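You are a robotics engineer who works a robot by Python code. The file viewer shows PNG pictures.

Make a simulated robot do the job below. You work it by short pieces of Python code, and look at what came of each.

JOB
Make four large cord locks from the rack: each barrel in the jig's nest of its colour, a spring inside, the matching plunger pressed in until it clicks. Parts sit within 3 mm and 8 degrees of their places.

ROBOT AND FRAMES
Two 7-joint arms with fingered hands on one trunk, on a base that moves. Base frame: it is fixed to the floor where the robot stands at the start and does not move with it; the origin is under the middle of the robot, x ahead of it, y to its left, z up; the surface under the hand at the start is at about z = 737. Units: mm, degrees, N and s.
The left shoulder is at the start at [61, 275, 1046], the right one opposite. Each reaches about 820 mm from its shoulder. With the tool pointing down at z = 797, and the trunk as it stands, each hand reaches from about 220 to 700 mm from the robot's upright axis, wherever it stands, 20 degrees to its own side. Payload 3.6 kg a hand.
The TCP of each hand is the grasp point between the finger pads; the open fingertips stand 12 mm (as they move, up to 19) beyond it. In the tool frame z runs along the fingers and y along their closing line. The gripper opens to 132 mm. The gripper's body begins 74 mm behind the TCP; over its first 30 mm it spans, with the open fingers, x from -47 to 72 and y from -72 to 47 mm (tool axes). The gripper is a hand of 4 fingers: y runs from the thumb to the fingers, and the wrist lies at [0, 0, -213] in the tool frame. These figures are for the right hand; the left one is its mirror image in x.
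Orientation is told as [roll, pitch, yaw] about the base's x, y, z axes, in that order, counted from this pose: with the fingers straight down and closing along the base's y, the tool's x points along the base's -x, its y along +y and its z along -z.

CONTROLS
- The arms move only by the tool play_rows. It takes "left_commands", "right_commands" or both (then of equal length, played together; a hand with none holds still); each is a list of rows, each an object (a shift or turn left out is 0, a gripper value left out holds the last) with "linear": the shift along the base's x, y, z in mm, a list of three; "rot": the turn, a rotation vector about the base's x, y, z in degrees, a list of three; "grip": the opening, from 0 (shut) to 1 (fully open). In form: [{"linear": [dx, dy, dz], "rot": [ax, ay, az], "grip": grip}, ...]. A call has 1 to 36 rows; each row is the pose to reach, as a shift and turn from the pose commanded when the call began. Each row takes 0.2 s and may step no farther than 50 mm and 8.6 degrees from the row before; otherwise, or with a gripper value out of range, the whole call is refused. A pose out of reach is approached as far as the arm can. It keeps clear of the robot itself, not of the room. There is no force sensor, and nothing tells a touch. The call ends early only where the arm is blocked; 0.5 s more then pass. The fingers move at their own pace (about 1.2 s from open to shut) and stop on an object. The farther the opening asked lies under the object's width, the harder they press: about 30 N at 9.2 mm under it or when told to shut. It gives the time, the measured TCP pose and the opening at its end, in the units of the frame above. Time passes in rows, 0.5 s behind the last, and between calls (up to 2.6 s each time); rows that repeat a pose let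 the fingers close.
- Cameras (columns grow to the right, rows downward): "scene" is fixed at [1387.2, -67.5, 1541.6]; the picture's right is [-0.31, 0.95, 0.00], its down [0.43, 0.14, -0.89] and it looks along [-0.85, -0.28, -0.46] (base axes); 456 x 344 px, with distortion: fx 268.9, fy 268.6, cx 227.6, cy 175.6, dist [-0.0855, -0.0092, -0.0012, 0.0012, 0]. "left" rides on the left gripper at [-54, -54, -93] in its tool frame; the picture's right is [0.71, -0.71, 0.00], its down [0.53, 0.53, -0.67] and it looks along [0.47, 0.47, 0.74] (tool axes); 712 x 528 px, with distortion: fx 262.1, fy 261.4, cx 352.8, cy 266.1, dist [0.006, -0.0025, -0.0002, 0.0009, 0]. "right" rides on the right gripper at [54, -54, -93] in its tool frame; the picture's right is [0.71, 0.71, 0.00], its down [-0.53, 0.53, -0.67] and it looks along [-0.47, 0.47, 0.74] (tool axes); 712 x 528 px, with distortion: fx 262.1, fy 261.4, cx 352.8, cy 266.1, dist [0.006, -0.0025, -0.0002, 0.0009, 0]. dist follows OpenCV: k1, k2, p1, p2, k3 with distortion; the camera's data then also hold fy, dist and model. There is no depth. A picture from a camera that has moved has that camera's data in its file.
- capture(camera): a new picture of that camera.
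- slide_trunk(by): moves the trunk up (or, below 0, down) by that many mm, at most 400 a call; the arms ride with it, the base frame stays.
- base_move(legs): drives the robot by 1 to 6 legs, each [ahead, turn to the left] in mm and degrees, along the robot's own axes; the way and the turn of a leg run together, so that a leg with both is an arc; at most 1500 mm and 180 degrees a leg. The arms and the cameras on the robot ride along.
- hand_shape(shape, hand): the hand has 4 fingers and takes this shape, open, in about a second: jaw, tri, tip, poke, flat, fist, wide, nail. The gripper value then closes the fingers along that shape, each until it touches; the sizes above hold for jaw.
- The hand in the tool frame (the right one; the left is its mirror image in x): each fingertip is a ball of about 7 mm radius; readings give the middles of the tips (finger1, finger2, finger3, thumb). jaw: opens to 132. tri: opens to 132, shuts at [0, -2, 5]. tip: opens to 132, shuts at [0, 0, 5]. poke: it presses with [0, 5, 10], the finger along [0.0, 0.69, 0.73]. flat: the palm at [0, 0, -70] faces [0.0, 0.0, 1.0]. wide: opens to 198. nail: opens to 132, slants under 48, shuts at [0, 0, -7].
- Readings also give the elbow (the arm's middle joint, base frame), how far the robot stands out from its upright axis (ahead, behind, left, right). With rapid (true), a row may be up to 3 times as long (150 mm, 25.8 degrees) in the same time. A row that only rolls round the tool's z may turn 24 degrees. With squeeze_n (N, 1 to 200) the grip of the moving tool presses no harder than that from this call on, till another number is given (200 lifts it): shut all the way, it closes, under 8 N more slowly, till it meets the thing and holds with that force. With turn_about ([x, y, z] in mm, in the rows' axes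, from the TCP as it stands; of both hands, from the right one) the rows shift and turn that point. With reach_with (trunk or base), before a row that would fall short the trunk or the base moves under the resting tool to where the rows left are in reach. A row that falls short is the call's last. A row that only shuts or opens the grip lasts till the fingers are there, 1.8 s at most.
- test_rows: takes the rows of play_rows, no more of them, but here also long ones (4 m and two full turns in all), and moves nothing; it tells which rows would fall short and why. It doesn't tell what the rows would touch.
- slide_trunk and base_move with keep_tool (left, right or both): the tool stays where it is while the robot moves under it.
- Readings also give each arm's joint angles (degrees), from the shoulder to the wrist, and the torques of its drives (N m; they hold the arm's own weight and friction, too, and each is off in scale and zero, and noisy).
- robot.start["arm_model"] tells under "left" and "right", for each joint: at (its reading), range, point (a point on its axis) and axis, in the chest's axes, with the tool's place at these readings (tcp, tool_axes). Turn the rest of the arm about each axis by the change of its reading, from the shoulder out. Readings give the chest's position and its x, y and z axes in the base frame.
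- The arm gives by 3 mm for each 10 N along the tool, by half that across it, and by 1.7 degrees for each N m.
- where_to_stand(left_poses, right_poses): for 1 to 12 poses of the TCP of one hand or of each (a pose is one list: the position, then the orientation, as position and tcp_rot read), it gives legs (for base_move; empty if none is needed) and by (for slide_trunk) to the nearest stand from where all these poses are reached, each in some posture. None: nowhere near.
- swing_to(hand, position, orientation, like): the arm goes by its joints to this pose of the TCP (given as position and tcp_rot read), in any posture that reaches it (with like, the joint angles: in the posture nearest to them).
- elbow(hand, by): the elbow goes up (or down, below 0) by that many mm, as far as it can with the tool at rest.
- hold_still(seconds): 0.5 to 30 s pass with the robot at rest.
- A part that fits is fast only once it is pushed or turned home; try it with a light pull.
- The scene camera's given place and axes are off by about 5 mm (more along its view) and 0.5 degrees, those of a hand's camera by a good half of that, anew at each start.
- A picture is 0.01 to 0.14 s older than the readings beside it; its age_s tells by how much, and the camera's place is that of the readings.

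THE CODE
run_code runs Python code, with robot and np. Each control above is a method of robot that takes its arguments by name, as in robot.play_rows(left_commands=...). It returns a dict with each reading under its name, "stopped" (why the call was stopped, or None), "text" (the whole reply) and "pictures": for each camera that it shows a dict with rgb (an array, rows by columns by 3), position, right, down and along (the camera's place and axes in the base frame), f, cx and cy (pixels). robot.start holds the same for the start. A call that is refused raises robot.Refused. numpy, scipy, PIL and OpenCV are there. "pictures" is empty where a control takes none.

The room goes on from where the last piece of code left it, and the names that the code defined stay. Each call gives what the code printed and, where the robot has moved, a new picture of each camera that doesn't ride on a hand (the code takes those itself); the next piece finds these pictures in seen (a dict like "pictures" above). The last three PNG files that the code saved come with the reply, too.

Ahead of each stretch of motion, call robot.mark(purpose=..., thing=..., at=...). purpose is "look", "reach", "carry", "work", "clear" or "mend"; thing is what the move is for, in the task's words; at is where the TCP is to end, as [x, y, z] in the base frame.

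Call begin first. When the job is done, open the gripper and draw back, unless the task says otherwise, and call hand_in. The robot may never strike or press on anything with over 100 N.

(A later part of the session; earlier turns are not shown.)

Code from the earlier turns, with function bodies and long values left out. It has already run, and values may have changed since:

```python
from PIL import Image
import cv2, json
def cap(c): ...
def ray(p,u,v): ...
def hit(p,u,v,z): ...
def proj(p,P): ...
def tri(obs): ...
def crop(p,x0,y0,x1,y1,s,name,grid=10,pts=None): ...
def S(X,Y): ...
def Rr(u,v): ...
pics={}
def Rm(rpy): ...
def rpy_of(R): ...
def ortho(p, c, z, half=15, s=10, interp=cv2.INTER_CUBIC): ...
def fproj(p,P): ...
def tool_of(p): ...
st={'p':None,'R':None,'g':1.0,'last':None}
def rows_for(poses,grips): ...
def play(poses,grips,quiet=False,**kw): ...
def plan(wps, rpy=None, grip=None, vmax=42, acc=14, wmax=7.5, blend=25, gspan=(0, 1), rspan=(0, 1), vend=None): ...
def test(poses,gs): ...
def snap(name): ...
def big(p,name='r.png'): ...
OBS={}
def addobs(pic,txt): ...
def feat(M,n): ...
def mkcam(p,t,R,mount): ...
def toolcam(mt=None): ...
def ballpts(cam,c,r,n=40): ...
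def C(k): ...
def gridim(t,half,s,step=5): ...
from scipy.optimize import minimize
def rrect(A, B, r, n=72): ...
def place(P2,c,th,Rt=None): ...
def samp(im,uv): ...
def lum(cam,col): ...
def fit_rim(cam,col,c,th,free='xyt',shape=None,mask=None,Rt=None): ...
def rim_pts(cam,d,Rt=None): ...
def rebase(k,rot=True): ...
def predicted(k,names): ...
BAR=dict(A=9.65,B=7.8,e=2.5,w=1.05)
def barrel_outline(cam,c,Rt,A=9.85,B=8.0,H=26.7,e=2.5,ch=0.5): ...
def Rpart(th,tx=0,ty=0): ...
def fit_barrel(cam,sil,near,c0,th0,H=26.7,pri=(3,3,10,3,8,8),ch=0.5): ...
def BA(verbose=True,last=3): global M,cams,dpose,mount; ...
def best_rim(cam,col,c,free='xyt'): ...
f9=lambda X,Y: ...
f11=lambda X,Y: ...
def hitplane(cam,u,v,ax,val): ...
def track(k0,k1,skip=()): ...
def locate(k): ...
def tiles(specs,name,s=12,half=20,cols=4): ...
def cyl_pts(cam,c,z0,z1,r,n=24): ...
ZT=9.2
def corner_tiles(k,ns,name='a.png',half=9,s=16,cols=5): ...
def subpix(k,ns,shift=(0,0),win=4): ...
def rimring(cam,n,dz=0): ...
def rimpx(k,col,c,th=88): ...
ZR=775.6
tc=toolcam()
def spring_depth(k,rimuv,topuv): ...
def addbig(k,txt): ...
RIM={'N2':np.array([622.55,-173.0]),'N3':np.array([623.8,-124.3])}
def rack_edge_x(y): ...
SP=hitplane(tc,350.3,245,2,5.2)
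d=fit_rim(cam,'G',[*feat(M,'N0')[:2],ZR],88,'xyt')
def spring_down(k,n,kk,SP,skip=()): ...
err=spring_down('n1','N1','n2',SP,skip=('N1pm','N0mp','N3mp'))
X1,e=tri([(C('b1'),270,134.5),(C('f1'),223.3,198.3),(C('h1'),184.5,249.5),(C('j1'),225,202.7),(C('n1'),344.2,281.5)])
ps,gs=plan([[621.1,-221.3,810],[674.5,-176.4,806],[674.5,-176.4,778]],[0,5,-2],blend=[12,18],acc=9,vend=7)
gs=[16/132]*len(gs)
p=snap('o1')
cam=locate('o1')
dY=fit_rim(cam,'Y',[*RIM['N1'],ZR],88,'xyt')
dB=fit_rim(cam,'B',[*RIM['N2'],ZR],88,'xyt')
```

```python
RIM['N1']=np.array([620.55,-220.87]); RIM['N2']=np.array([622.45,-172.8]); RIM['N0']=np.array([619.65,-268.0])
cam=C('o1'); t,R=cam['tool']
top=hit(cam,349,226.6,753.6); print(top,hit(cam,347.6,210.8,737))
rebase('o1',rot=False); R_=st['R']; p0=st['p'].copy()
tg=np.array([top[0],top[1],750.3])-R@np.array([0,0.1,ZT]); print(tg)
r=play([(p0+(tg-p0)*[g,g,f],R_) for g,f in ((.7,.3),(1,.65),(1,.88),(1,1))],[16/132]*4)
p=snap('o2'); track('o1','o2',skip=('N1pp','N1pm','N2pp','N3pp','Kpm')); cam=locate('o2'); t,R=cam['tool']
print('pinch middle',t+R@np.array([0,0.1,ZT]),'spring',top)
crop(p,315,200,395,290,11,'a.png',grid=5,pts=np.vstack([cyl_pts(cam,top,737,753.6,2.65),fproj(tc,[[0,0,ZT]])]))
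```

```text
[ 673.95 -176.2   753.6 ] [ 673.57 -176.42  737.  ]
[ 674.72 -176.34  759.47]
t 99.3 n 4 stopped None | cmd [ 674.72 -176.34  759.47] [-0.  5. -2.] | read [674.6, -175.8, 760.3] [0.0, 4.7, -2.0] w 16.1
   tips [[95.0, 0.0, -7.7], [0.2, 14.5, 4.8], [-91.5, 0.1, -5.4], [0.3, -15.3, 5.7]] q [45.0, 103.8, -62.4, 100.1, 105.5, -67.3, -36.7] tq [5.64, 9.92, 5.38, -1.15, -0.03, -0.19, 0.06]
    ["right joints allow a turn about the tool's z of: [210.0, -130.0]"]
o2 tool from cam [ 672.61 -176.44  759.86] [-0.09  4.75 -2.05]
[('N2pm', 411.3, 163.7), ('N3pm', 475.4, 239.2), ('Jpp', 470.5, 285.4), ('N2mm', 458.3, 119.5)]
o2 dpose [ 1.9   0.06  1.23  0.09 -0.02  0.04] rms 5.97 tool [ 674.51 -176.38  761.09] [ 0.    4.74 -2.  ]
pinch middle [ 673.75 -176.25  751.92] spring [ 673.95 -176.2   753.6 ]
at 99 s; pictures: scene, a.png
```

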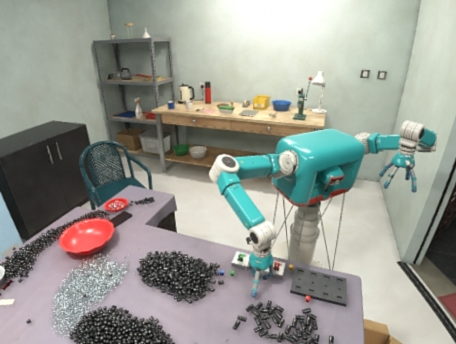

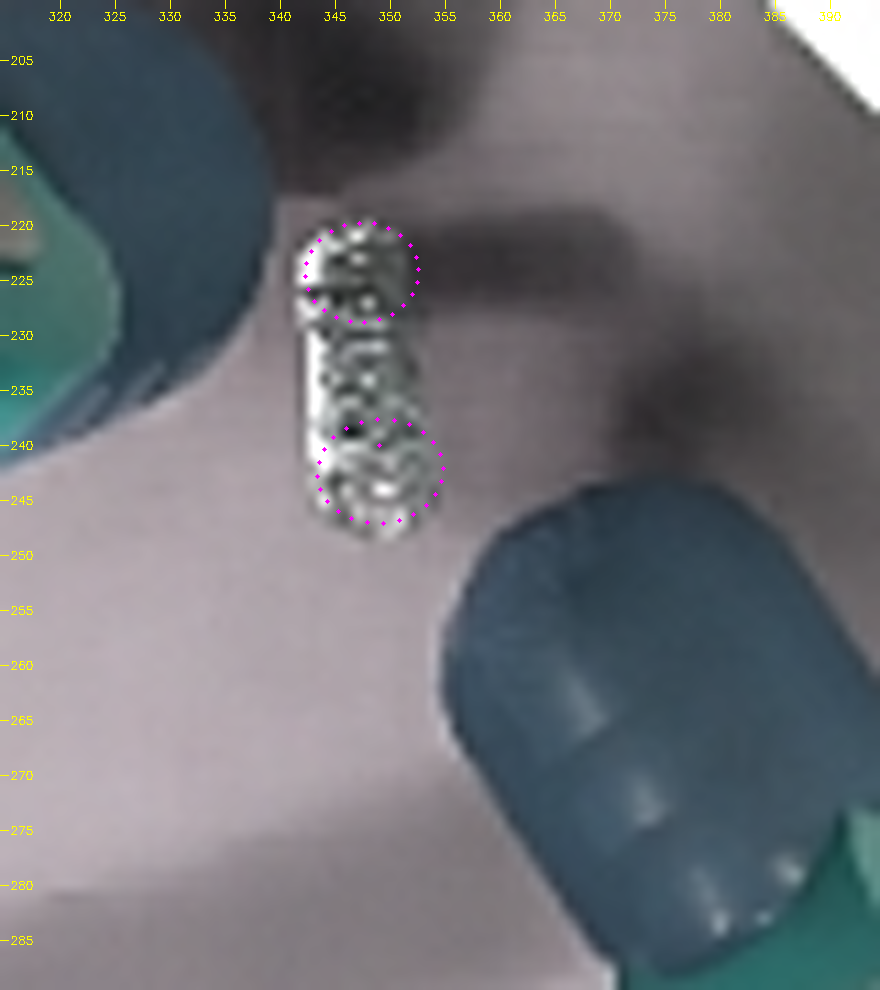

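```python
p0=st['p']+[0,0,-1.1]; R_=st['R']
r=play([(p0,R_),(p0,R_)],[16/132,0],squeeze_n=3)
p=snap('o3'); crop(p,315,200,395,290,8,'a.png',grid=5)
robot.mark(purpose="carry",thing="spring",at=[620.4,-268.2,792])
r=play([(p0+[0,0,dz],R_) for dz in (5,13,21)],[0]*3)
p=snap('o4'); crop(p,315,200,395,290,8,'b.png',grid=5)
```

```text
t 100.5 n 2 stopped None | cmd [ 674.72 -176.34  758.37] [-0.  5. -2.] | read [674.5, -176.9, 760.5] [0.0, 4.6, -2.0] w 2.6
   tips [[93.1, -0.4, -5.8], [0.7, 7.1, 4.7], [-91.1, -0.3, -5.0], [0.2, -7.7, 5.1]] q [44.9, 103.8, -62.4, 100.2, 105.4, -67.2, -36.5] tq [5.04, 9.82, 5.24, -0.89, 0.03, -0.05, 0.03]
    ["right joints allow a turn about the tool's z of: [210.0, -130.0]"]
o3 tool from cam [ 674.6  -176.17  758.1 ] [ 0.01  4.7  -2.04]
t 101.5 n 3 stopped None | cmd [ 674.72 -176.34  779.37] [-0.  5. -2.] | read [673.4, -176.1, 781.7] [0.1, 4.6, -2.0] w 0.0
   tips [[87.6, -0.2, -3.2], [0.2, 8.3, 5.3], [-86.5, 0.0, -2.2], [-0.5, -7.1, 5.9]] q [46.1, 105.6, -61.0, 100.8, 106.8, -69.6, -36.7] tq [5.55, 10.1, 5.46, -0.5, 0.13, -0.18, 0.04]
    ["right joints allow a turn about the tool's z of: [210.0, -130.0]"]
o4 tool from cam [ 673.44 -176.04  778.58] [ 0.03  4.74 -2.06]
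at 101 s; pictures: scene, a.png, b.png
```

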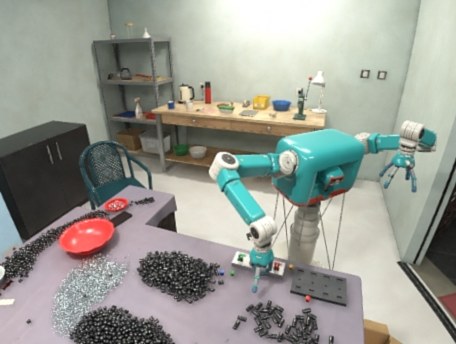

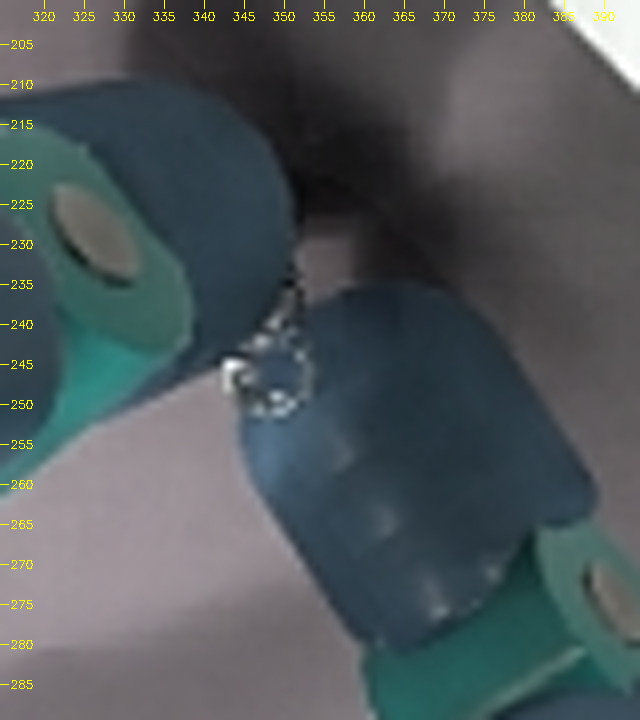

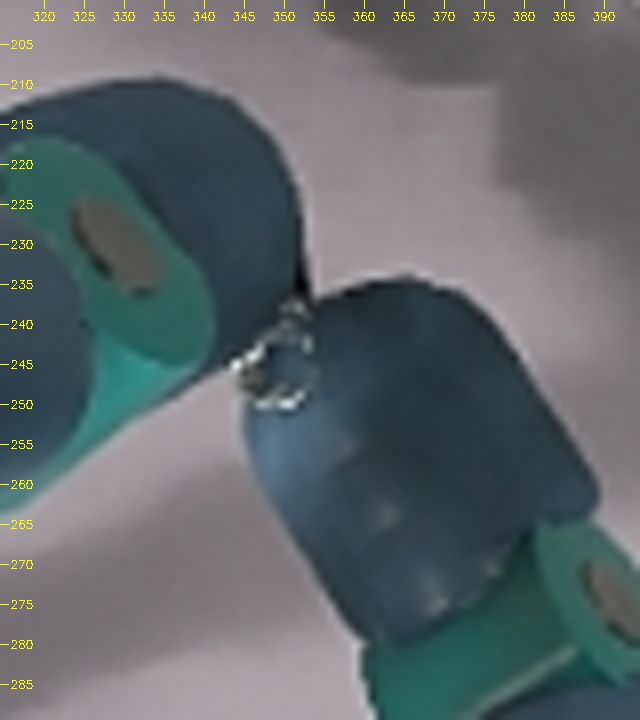

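```python
Rg=C('o3')['tool'][1]; SP=hitplane(tc,349,246,2,5.0); FT=SP+Rg.T@np.array([0,0,-16.7]); print(SP,FT)
tg=np.r_[RIM['N0']-(Rg@FT)[:2],801.5]; print(tg)
ps,gs=plan([[673,-180,812],[tg[0],tg[1],812],tg],None,blend=[18,9],acc=10,vmax=34,vend=7)
r=play(ps,gs)
p=snap('q1'); big(p)
ns=['N0pm','N0mp','N0mm','N1mm','N1mp','N2mp','N2mm','Jpm','Jmm','N3mm']
corner_tiles('q1',ns,'b.png')
crop(p,310,170,400,260,11,'a.png',grid=5)
```

```text
[-0.19  0.23  5.  ] [-1.55  0.23 21.64]
[ 619.87 -268.24  801.5 ]
t 103.5 n 9 stopped None | cmd [ 619.87 -268.24  801.5 ] [-0.  5. -2.] | read [618.3, -269.6, 803.3] [0.3, 5.2, -1.9] w 0.0
   tips [[86.5, -0.2, -1.1], [0.2, 8.3, 5.3], [-85.6, 0.0, -1.7], [-0.5, -7.1, 5.9]] q [41.2, 125.9, -70.6, 112.2, 118.5, -57.5, -51.3] tq [1.51, 9.04, 4.21, -1.92, -0.01, -0.14, -0.02]
    ["right joints allow a turn about the tool's z of: [250.0, -120.0]"]
q1 tool from cam [ 618.57 -268.04  801.53] [ 0.27  5.22 -1.96]
{'N0pm': [316.8, 206.5], 'N0mp': [370.1, 208.7], 'N0mm': [340.8, 181.6], 'N1mm': [396.7, 233.2], 'N1mp': [418.6, 253.4], 'N2mp': [455.7, 287.7], 'N2mm': [438.8, 272.1], 'Jpm': [276.1, 207.5], 'Jmm': [359.9, 111.4], 'N3mm': [471.7, 302.4]}
at 104 s; pictures: scene, r.png, b.png, a.png
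```

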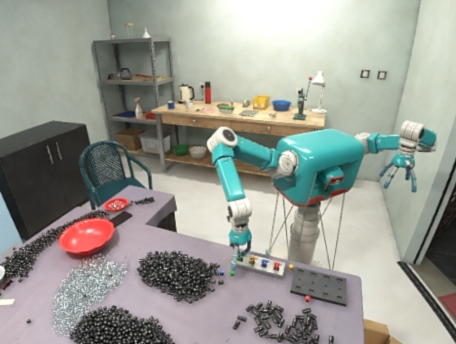

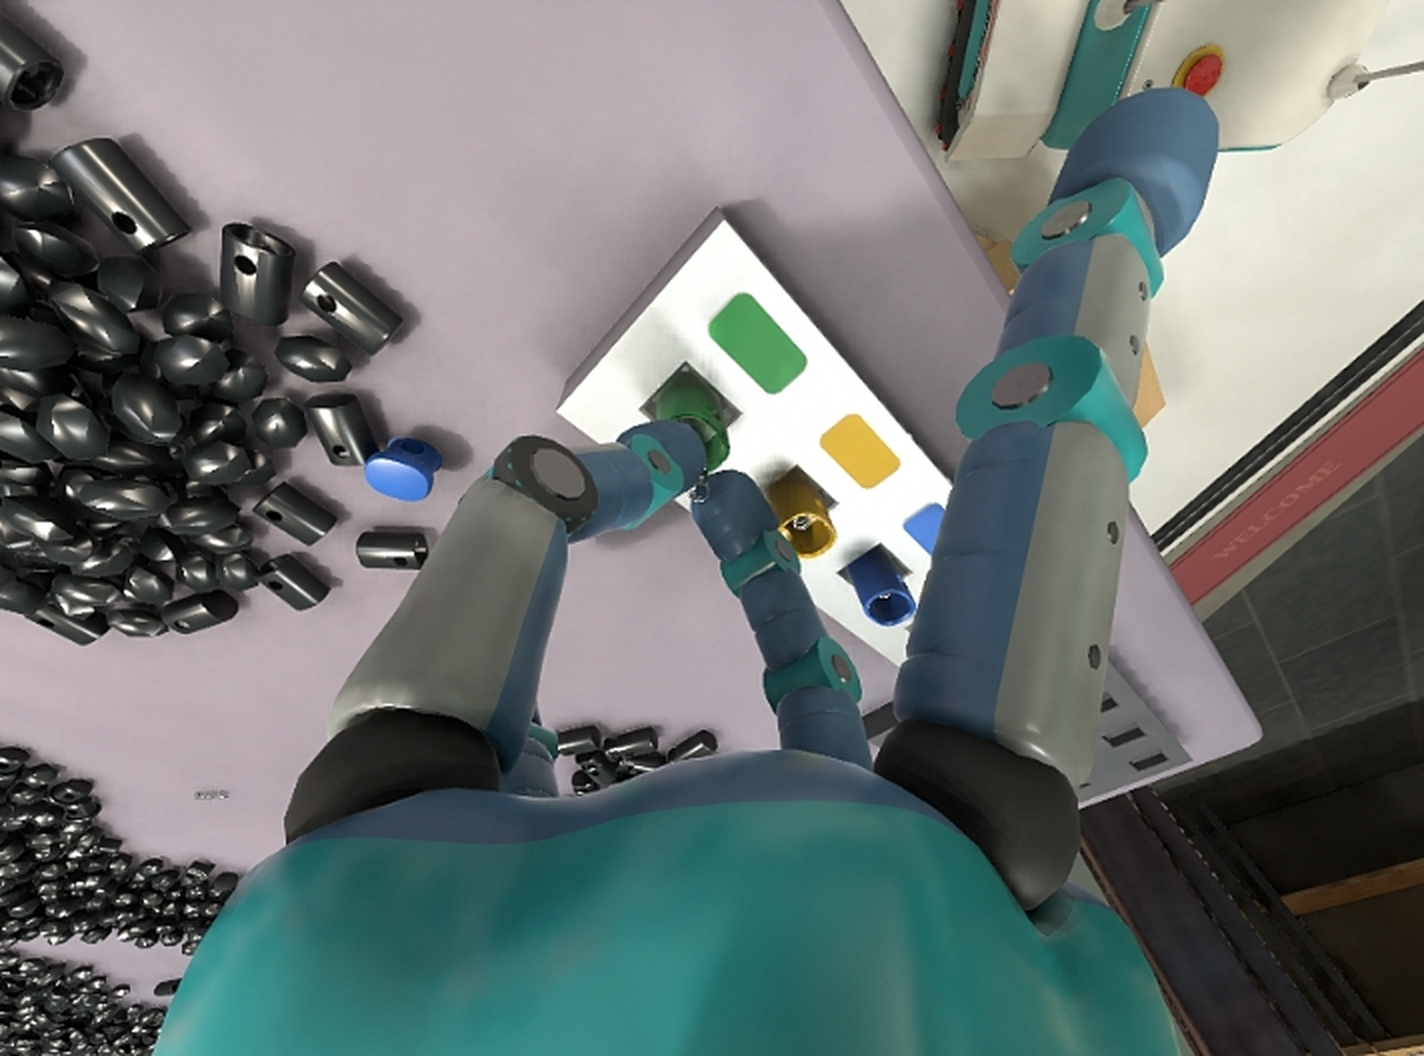

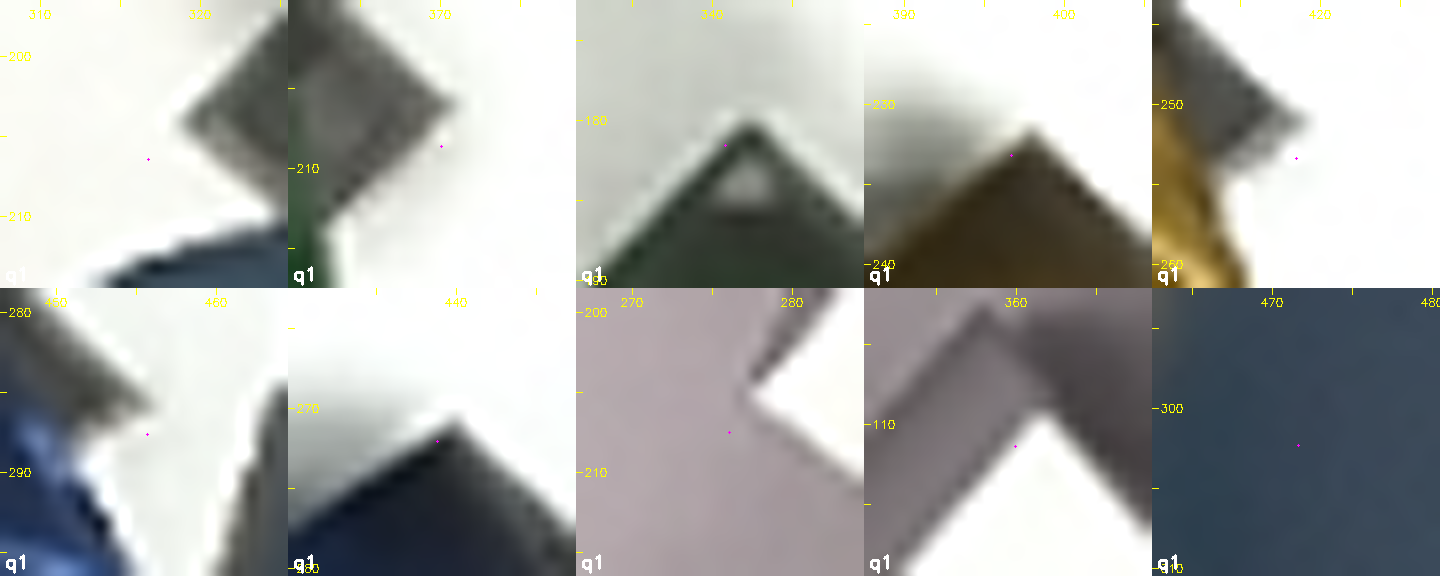

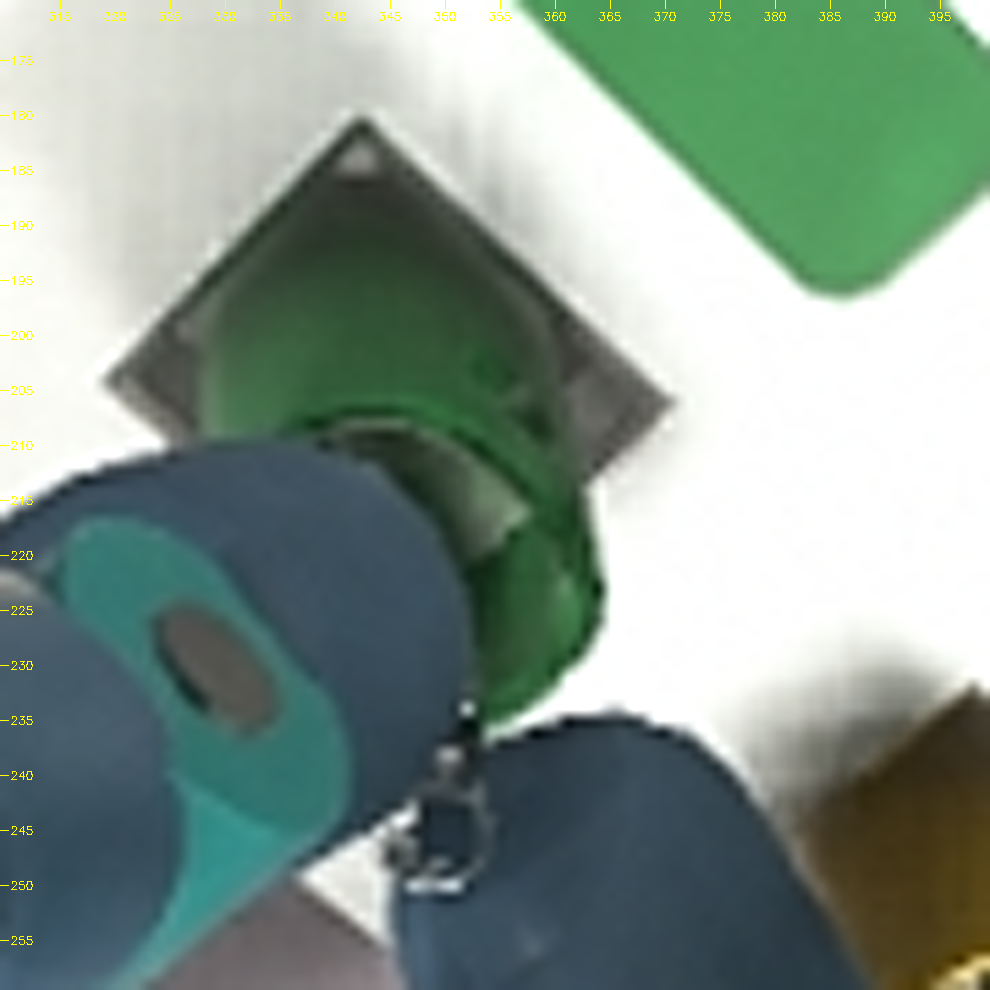

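```python
addobs('q1','N0pm 318.5 204.2;N0mp 371.3 206;N0mm 342.3 179.4;N1mm 398 231.1;N1mp 419.6 251.1;N2mp 456.4 286;N2mm 439.9 270.4;Jpm 277.4 205.3;Jmm 361.6 109')
cam=locate('q1')
def spring_down(k,n,kk,ft,skip=()):
    cam=C(k); t,R=cam['tool']
    tgt=np.r_[RIM[n]-(R@ft)[:2],792.3]; print('tool',t,'target',tgt)
    rebase(k,rot=False); R_=st['R']; p0=st['p'].copy()
    r=play([(p0+(tgt-p0)*[1,1,f],R_) for f in (.45,1)],[0]*2)
    p=snap(kk); track(k,kk,skip=skip); cam=locate(kk); t,R=cam['tool']
    foot=t+R@ft; err=RIM[n]-foot[:2]; print('spring foot',foot,'to axis',err)
    crop(p,310,180,400,270,8,'a.png',grid=5,pts=rim_pts(cam,dict(x=RIM[n][0],y=RIM[n][1],z=ZR,t=88,**BAR)))
    return err
err=spring_down('q1','N0','q2',FT,skip=('N0pm','N2mp'))
if np.linalg.norm(err)<0.7:
    r=play([(st['p'].copy(),st['R'])],[16/132])
    p=snap('q3'); crop(p,310,180,400,270,8,'b.png',grid=5)
```

```text
q1 dpose [ 1.2  -0.03  0.98  0.   -0.01  0.  ] rms 0.19 tool [ 619.76 -268.06  802.51] [ 0.28  5.21 -1.95]
tool [ 619.76 -268.06  802.51] target [ 620.06 -268.35  792.3 ]
t 104.4 n 2 stopped None | cmd [ 620.06 -268.35  792.3 ] [-0.  5. -2.] | read [618.4, -268.2, 793.5] [0.3, 5.2, -1.9] w 0.0
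   tips [[86.8, -0.4, -1.6], [0.2, 8.3, 5.3], [-85.6, 0.0, -1.7], [-0.5, -7.1, 5.9]] q [40.6, 124.8, -71.2, 112.1, 117.6, -56.2, -50.7] tq [1.86, 10.08, 4.0, -1.95, 0.13, -0.11, -0.05]
    ["right joints allow a turn about the tool's z of: [250.0, -120.0]"]
q2 tool from cam [ 618.36 -269.33  793.33] [ 0.22  5.29 -1.96]
[('N0mp', 373.2, 214.2), ('N0mm', 343.8, 185.4), ('N1mm', 401.1, 239.9), ('N1mp', 423.5, 260.4), ('N2mm', 444.4, 279.8), ('Jpm', 273.7, 213.6), ('Jmm', 363.0, 112.4)]
q2 dpose [ 1.39  1.57 -0.78 -0.02  0.   -0.  ] rms 0.44 tool [ 619.75 -267.76  792.55] [ 0.2   5.29 -1.97]
spring foot [ 619.31 -267.44  770.85] to axis [ 0.34 -0.56]
t 105.9 n 1 stopped None | cmd [ 620.06 -268.35  792.3 ] [-0.  5. -2.] | read [619.0, -267.5, 792.5] [0.3, 5.2, -1.9] w 18.2
   tips [[93.5, 0.6, -7.0], [-0.2, 15.7, 5.6], [-94.2, 0.0, -7.1], [0.1, -14.5, 4.4]] q [40.6, 124.8, -71.2, 112.0, 117.6, -56.2, -50.8] tq [1.93, 9.41, 4.3, -1.53, 0.04, -0.14, 0.01]
    ["right joints allow a turn about the tool's z of: [250.0, -120.0]"]
q3 tool from cam [ 618.93 -269.81  793.47] [ 0.23  5.25 -1.97]
at 106 s; pictures: scene, a.png, b.png
```

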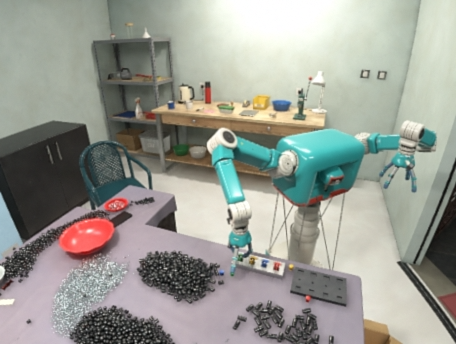

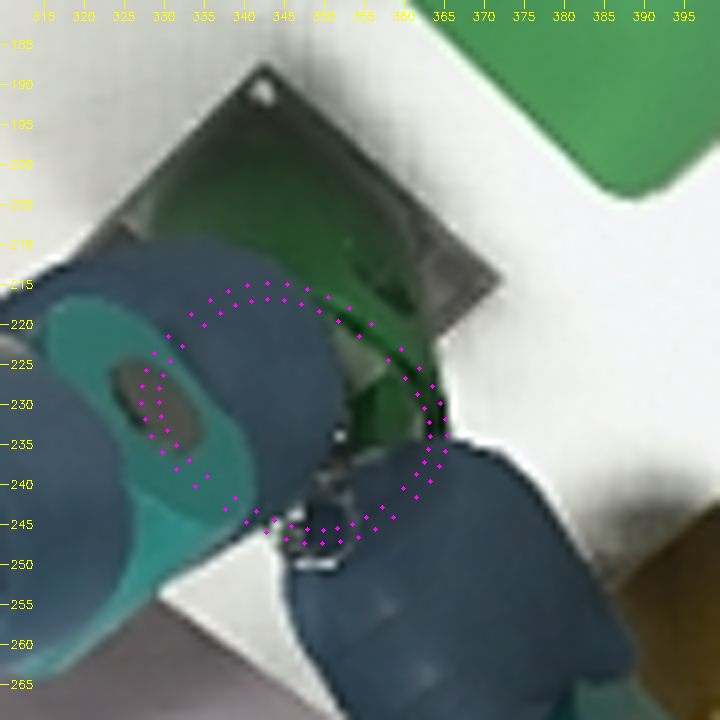

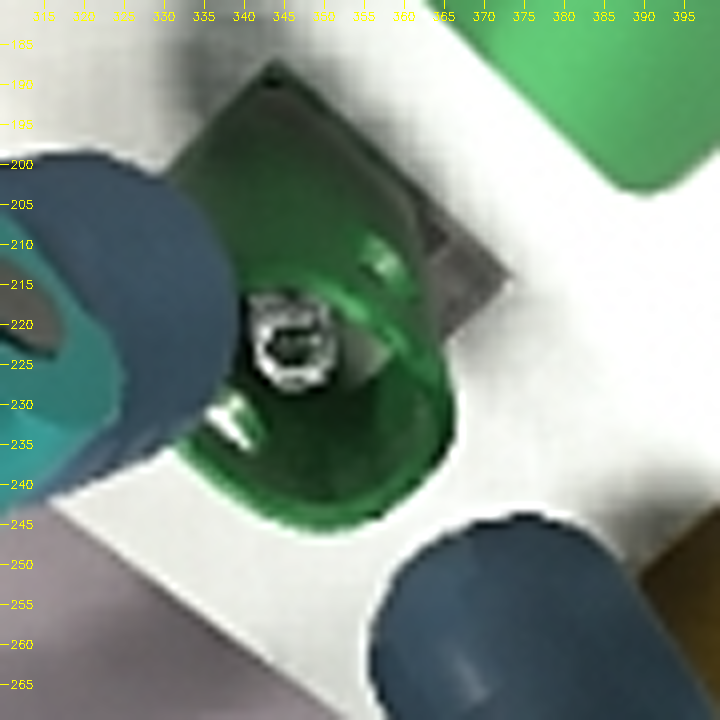

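```python
CAP=dict(A=8.9,B=7.0,e=2.5)
def fit_cap(ks,col,c,th,free='xyt',shape=None,Rt=None):
    if not isinstance(ks,(list,tuple)): ks=[ks]
    cs=[C(k) for k in ks]; ims=[lum(cam,col) for cam in cs]
    base=dict(x=c[0],y=c[1],z=c[2],t=th,**(shape or CAP)); sc=dict(x=1,y=1,z=1,t=8,A=.5,B=.5,e=.4)
    def get(v):
        d=dict(base)
        for k,x in zip(free,v): d[k]+=x*sc[k]
        return d
    def cost(v):
        d=get(v); P,N=rrect(d['A'],d['B'],d['e']); cc=(d['x'],d['y'],d['z']); h=0.4; s=0
        for cam,im in zip(cs,ims):
            f=lambda o: samp(im,fproj(cam,place(P+N*o,cc,d['t'],Rt)))
            g=f(-h)-f(h); s+=(np.sign(g)*(np.sqrt(np.abs(g)+4)-2)).mean()
        return -s/len(cs)
    n=len(free)
    best=min((minimize(cost,np.zeros(n),method='Nelder-Mead',options=dict(xatol=.01,fatol=1e-4,initial_simplex=np.vstack([np.zeros(n),np.eye(n)*.5])+np.random.RandomState(i).randn(n)*0.6*(i>0))) for i in range(6)),key=lambda s:s.fun)
    d=get(best.x); d['score']=-best.fun; return {k:round(float(v),2) for k,v in d.items()}
def cap_pts(cam,d,dz=0,grow=0,n=40):
    P,N=rrect(d['A']+grow,d['B']+grow,d['e'],n); return fproj(cam,place(P,(d['x'],d['y'],d['z']+dz),d['t']))
XG,e=tri([(C('h1'),247.3,79),(C('l1'),103,151),(C('n1'),197.5,209.5),(C('o1'),103.5,79)]); print('G',XG,e)
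XB,e=tri([(C('n1'),118,177.5),(C('q1'),198.5,239.3)]); print('B',XB,e)
XR,e=tri([(C('m1'),263,180),(C('i1'),313,308.7),(C('a2'),116,257.7),(C('b1'),80,281)]); print('R',XR,e)
XY,e=tri([(C('c1'),520,90.5),(C('i1'),377,50.7),(C('j1'),454,217.5)]); print('Y',XY,e)
PL={}
for col,X,ks in (('G',XG,['h1','l1','n1','o1']),('B',XB,['n1','q1']),('R',XR,['m1','i1','a2']),('Y',XY,['c1','i1','a1','j1'])):
    d=max((fit_cap(ks,col,X,th,'xyzt') for th in (0,60,120)),key=lambda d:d['score'])
    d=fit_cap(ks,col,(d['x'],d['y'],d['z']),d['t'],'xyztABe'); PL[col]=d; print(col,d)
sp=[]
for col,k in (('G','h1'),('G','l1'),('B','n1'),('B','q1'),('R','m1'),('R','b1'),('Y','c1'),('Y','j1')):
    d=PL[col]; u=fproj(C(k),[d['x'],d['y'],d['z']-5])[0]; sp.append((k,*u,cap_pts(C(k),d)))
tiles(sp,'a.png',s=6,half=33)
```

```text
G [ 687.12 -280.96  752.97] [array([1.8, 0.1]), array([0., 1.]), array([ 0.6, -0.3]), array([-0.6,  1. ])]
B [ 697.02 -319.9   752.97] [array([ 0., -0.]), array([-0.,  0.])]
R [722.23   2.11 753.06] [array([-0.4,  0.1]), array([ 0.4, -0.3]), array([ 0. , -0.3]), array([-0.6,  0.2])]
Y [589.35 -71.55 753.09] [array([0.2, 1.2]), array([-0.2,  0.8]), array([-0.6, -0.2])]
G {'x': 686.8, 'y': -280.47, 'z': 753.21, 't': -1.55, 'A': 8.17, 'B': 6.85, 'e': 2.55, 'score': 6.19}
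B {'x': 697.02, 'y': -320.03, 'z': 752.84, 't': 104.62, 'A': 8.64, 'B': 6.48, 'e': 2.45, 'score': 7.34}
R {'x': 722.15, 'y': 2.02, 'z': 753.0, 't': -3.78, 'A': 8.39, 'B': 6.76, 'e': 2.55, 'score': 4.8}
Y {'x': 589.65, 'y': -71.36, 'z': 753.62, 't': -11.82, 'A': 8.85, 'B': 7.15, 'e': 2.54, 'score': 9.5}
at 106 s; pictures: a.png
```

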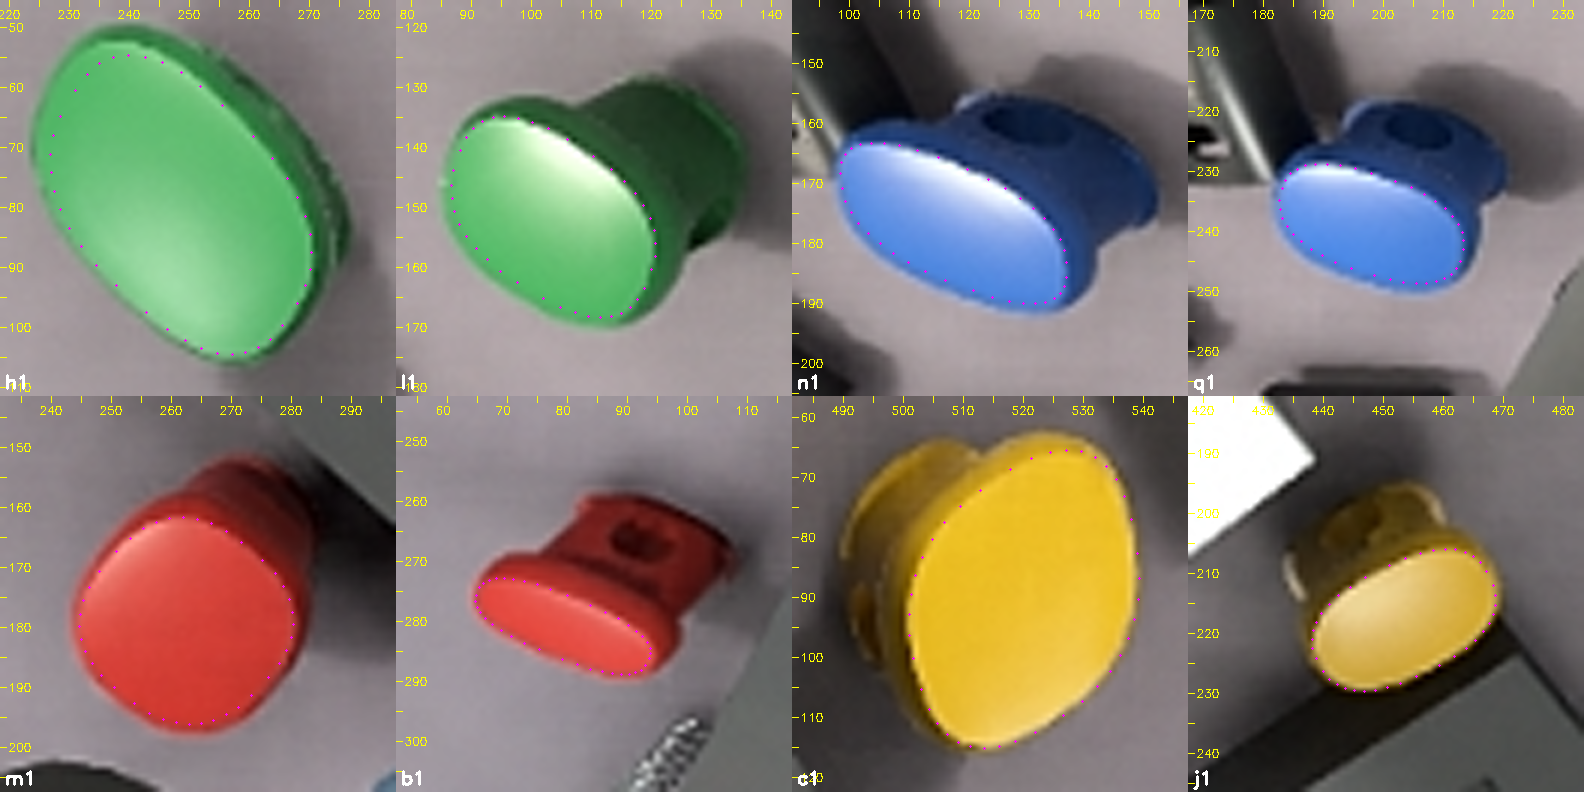

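```python
def omap(k,c,z,half,s,marks=()):
    t=gridim(ortho(C(k),c,z,half,s),half,s,20); n=t.shape[0]
    for (x,y,r) in marks: cv2.circle(t,(int((n-1)/2-(y-c[1])*s),int((n-1)/2-(x-c[0])*s)),int(r*s),(255,0,255),1)
    cv2.putText(t,f'{k} z={z} c={c}',(5,20),0,.6,(255,255,255),2); return t
def fingers(c,yaw,rc=19):
    a=np.radians(yaw); u=np.array([np.cos(a),np.sin(a)]); v=np.array([-u[1],u[0]]); c=np.array(c[:2])
    return [(*(c+v*rc),7),(*(c-v*rc),7)]+[(*(c+s*u*d),8) for s in (1,-1) for d in (95,87)]
mk=fingers((697,-320),104.6)+fingers((686.9,-280.7),-1.5)
Image.fromarray(np.hstack([omap('q1',(720,-340),748,100,3.8,mk),omap('start',(720,-340),748,100,3.8,mk)])).save('a.png')
mk=fingers((722.15,2),-3.8)
Image.fromarray(np.hstack([omap('m1',(780,0),750,70,5.5,mk),omap('g1',(780,0),750,70,5.5,mk)])).save('b.png')
Image.fromarray(np.hstack([omap('a2',(780,0),750,70,5.5,mk),omap('start',(780,0),750,70,5.5,mk)])).save('c.png')
```

```text
at 106 s; pictures: a.png, b.png, c.png
```

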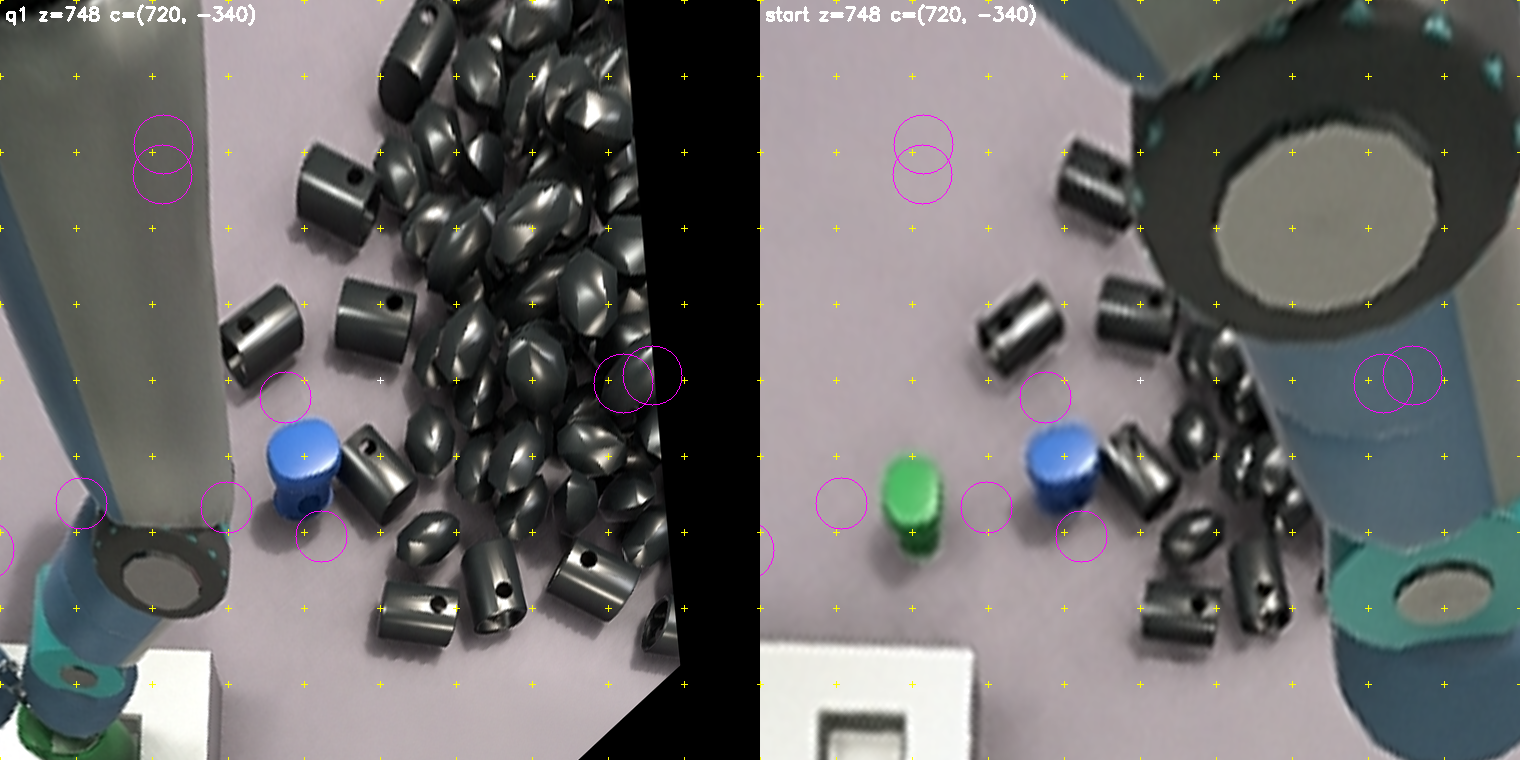

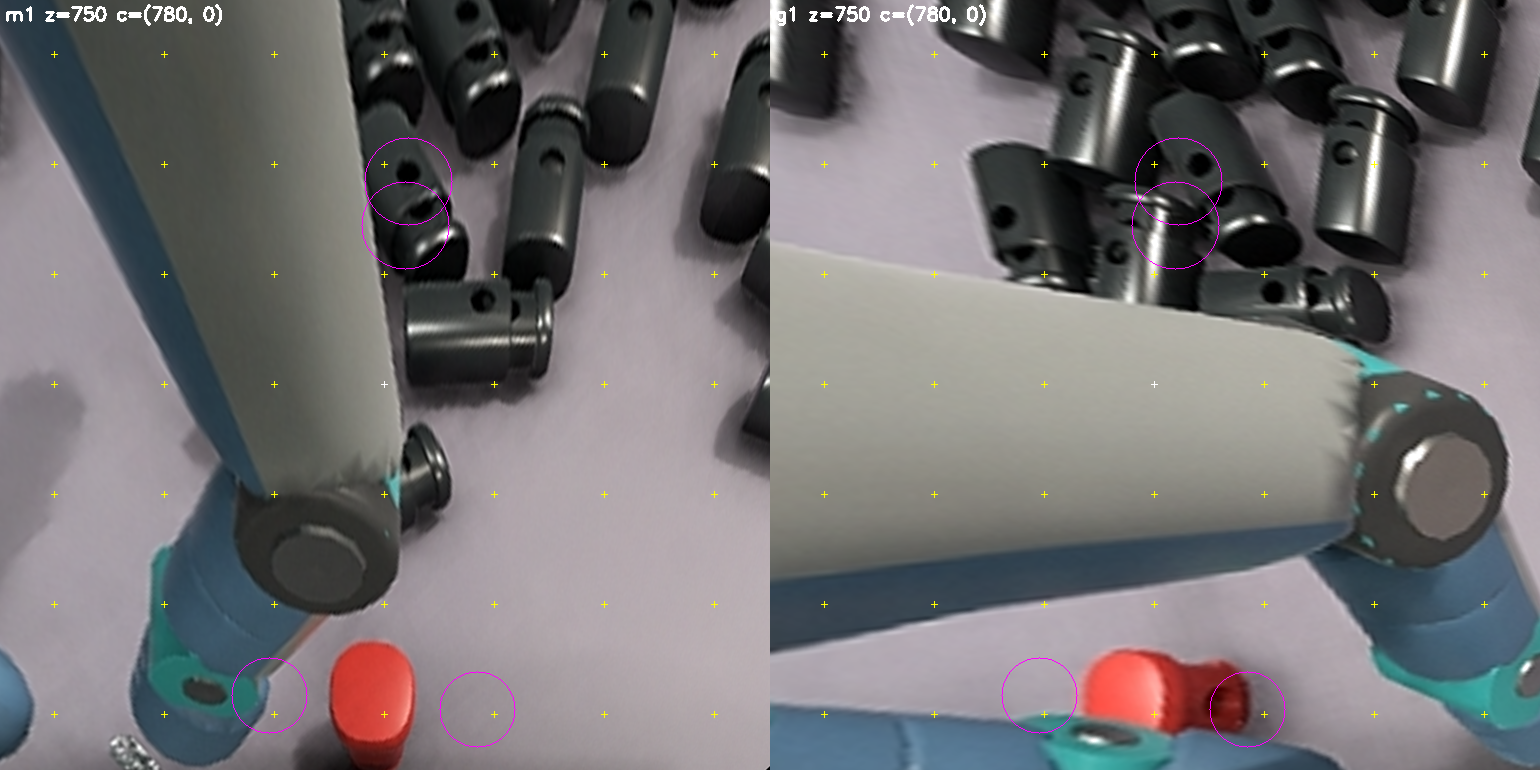

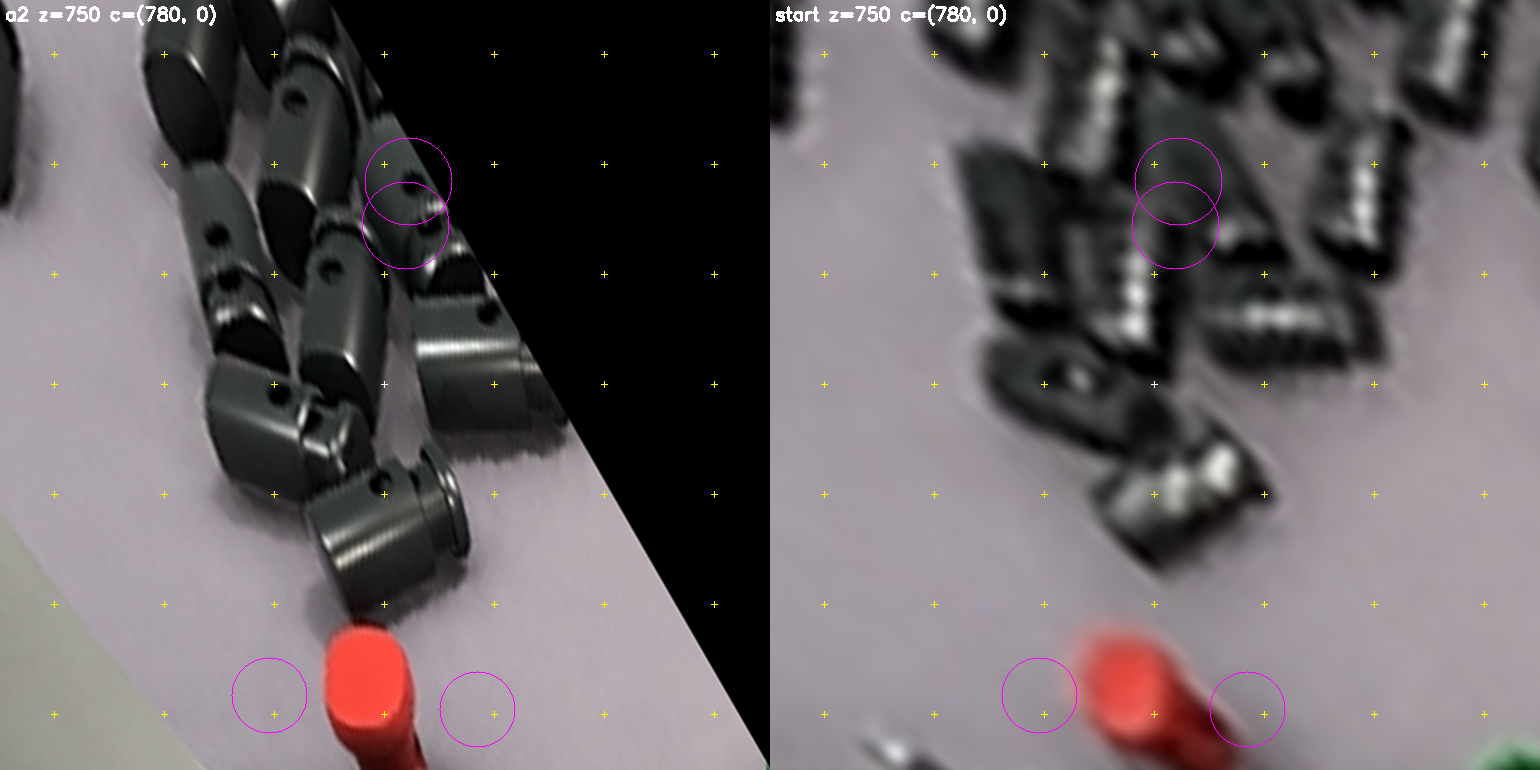

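```python
from scipy.ndimage import uniform_filter
def heightmap(ks,c,half,s,zs):
    best=None; 
    sc=[]
    for z in zs:
        ims=[np.log(cv2.cvtColor(ortho(C(k),c,z,half,s,cv2.INTER_LINEAR),cv2.COLOR_RGB2GRAY).astype(float)+8) for k in ks]
        w=int(13*s); nrm=[]
        for im in ims:
            m=uniform_filter(im,w); nrm.append(im-m)
        a,b=nrm[0],nrm[1]
        sc.append(uniform_filter(a*b,w)/np.sqrt(uniform_filter(a*a,w)*uniform_filter(b*b,w)+1e-5))
    sc=np.array(sc); return np.array(zs)[sc.argmax(0)],sc.max(0)
half=40;s=3;c=(715,-385)
H,Q=heightmap(['n1','q1'],c,half,s,np.arange(738,785,1.0))
n=H.shape[0]
print('      '+' '.join(f'{y:7d}' for y in range(-350,-425,-8)))
for x in range(745,680,-8):
    print(x,' ',' '.join(f"{H[int((n-1)/2-(x-c[0])*s),int((n-1)/2-(y-c[1])*s)]:4.0f}/{Q[int((n-1)/2-(x-c[0])*s),int((n-1)/2-(y-c[1])*s)]*10:2.0f}" for y in range(-350,-425,-8)))
mk=fingers((697,-320),104.6)
Image.fromarray(np.hstack([omap(k,(715,-385),757,45,6,mk) for k in ('n1','q1','q3')])).save('a.png')
crop(seen['scene'],130,240,250,310,11,'b.png',grid=0,pts=[fproj(seen['scene'],[720,-410,z])[0] for z in (737,750,760,770)])
```

```text
-350    -358    -366    -374    -382    -390    -398    -406    -414    -422
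745    744/ 8  754/ 8  755/ 7  751/ 3  743/ 3  756/ 0  775/ 0  752/ 0  752/ 0  744/ 0
737    738/ 7  759/ 4  756/ 3  752/ 5  747/ 1  745/ 0  777/ 0  752/ 0  752/ 0  742/ 0
729    738/ 8  741/ 6  753/ 7  743/ 4  752/ 0  747/ 0  741/ 0  766/ 0  753/ 0  743/ 0
721    738/ 9  756/ 7  744/ 8  746/ 6  740/ 1  738/ 0  778/ 0  738/ 0  755/ 0  743/ 0
713    740/ 9  742/ 7  740/ 7  754/ 6  748/ 1  758/ 0  778/ 0  745/ 0  756/ 0  747/ 0
705    741/ 9  741/ 7  742/ 7  755/ 6  769/ 0  739/ 0  780/ 0  738/ 0  738/ 0  746/ 0
697    741/ 9  738/ 8  741/ 6  741/ 4  739/ 1  741/ 0  780/ 0  741/ 0  758/ 0  741/ 0
689    741/ 9  741/ 8  740/ 5  753/ 2  748/ 0  738/ 0  781/ 0  740/ 0  748/ 0  739/ 0
681    741/ 9  740/ 9  740/ 9  738/ 2  763/ 0  769/ 0  781/ 0  738/ 0  759/ 0  738/ 0
at 106 s; pictures: a.png, b.png
```

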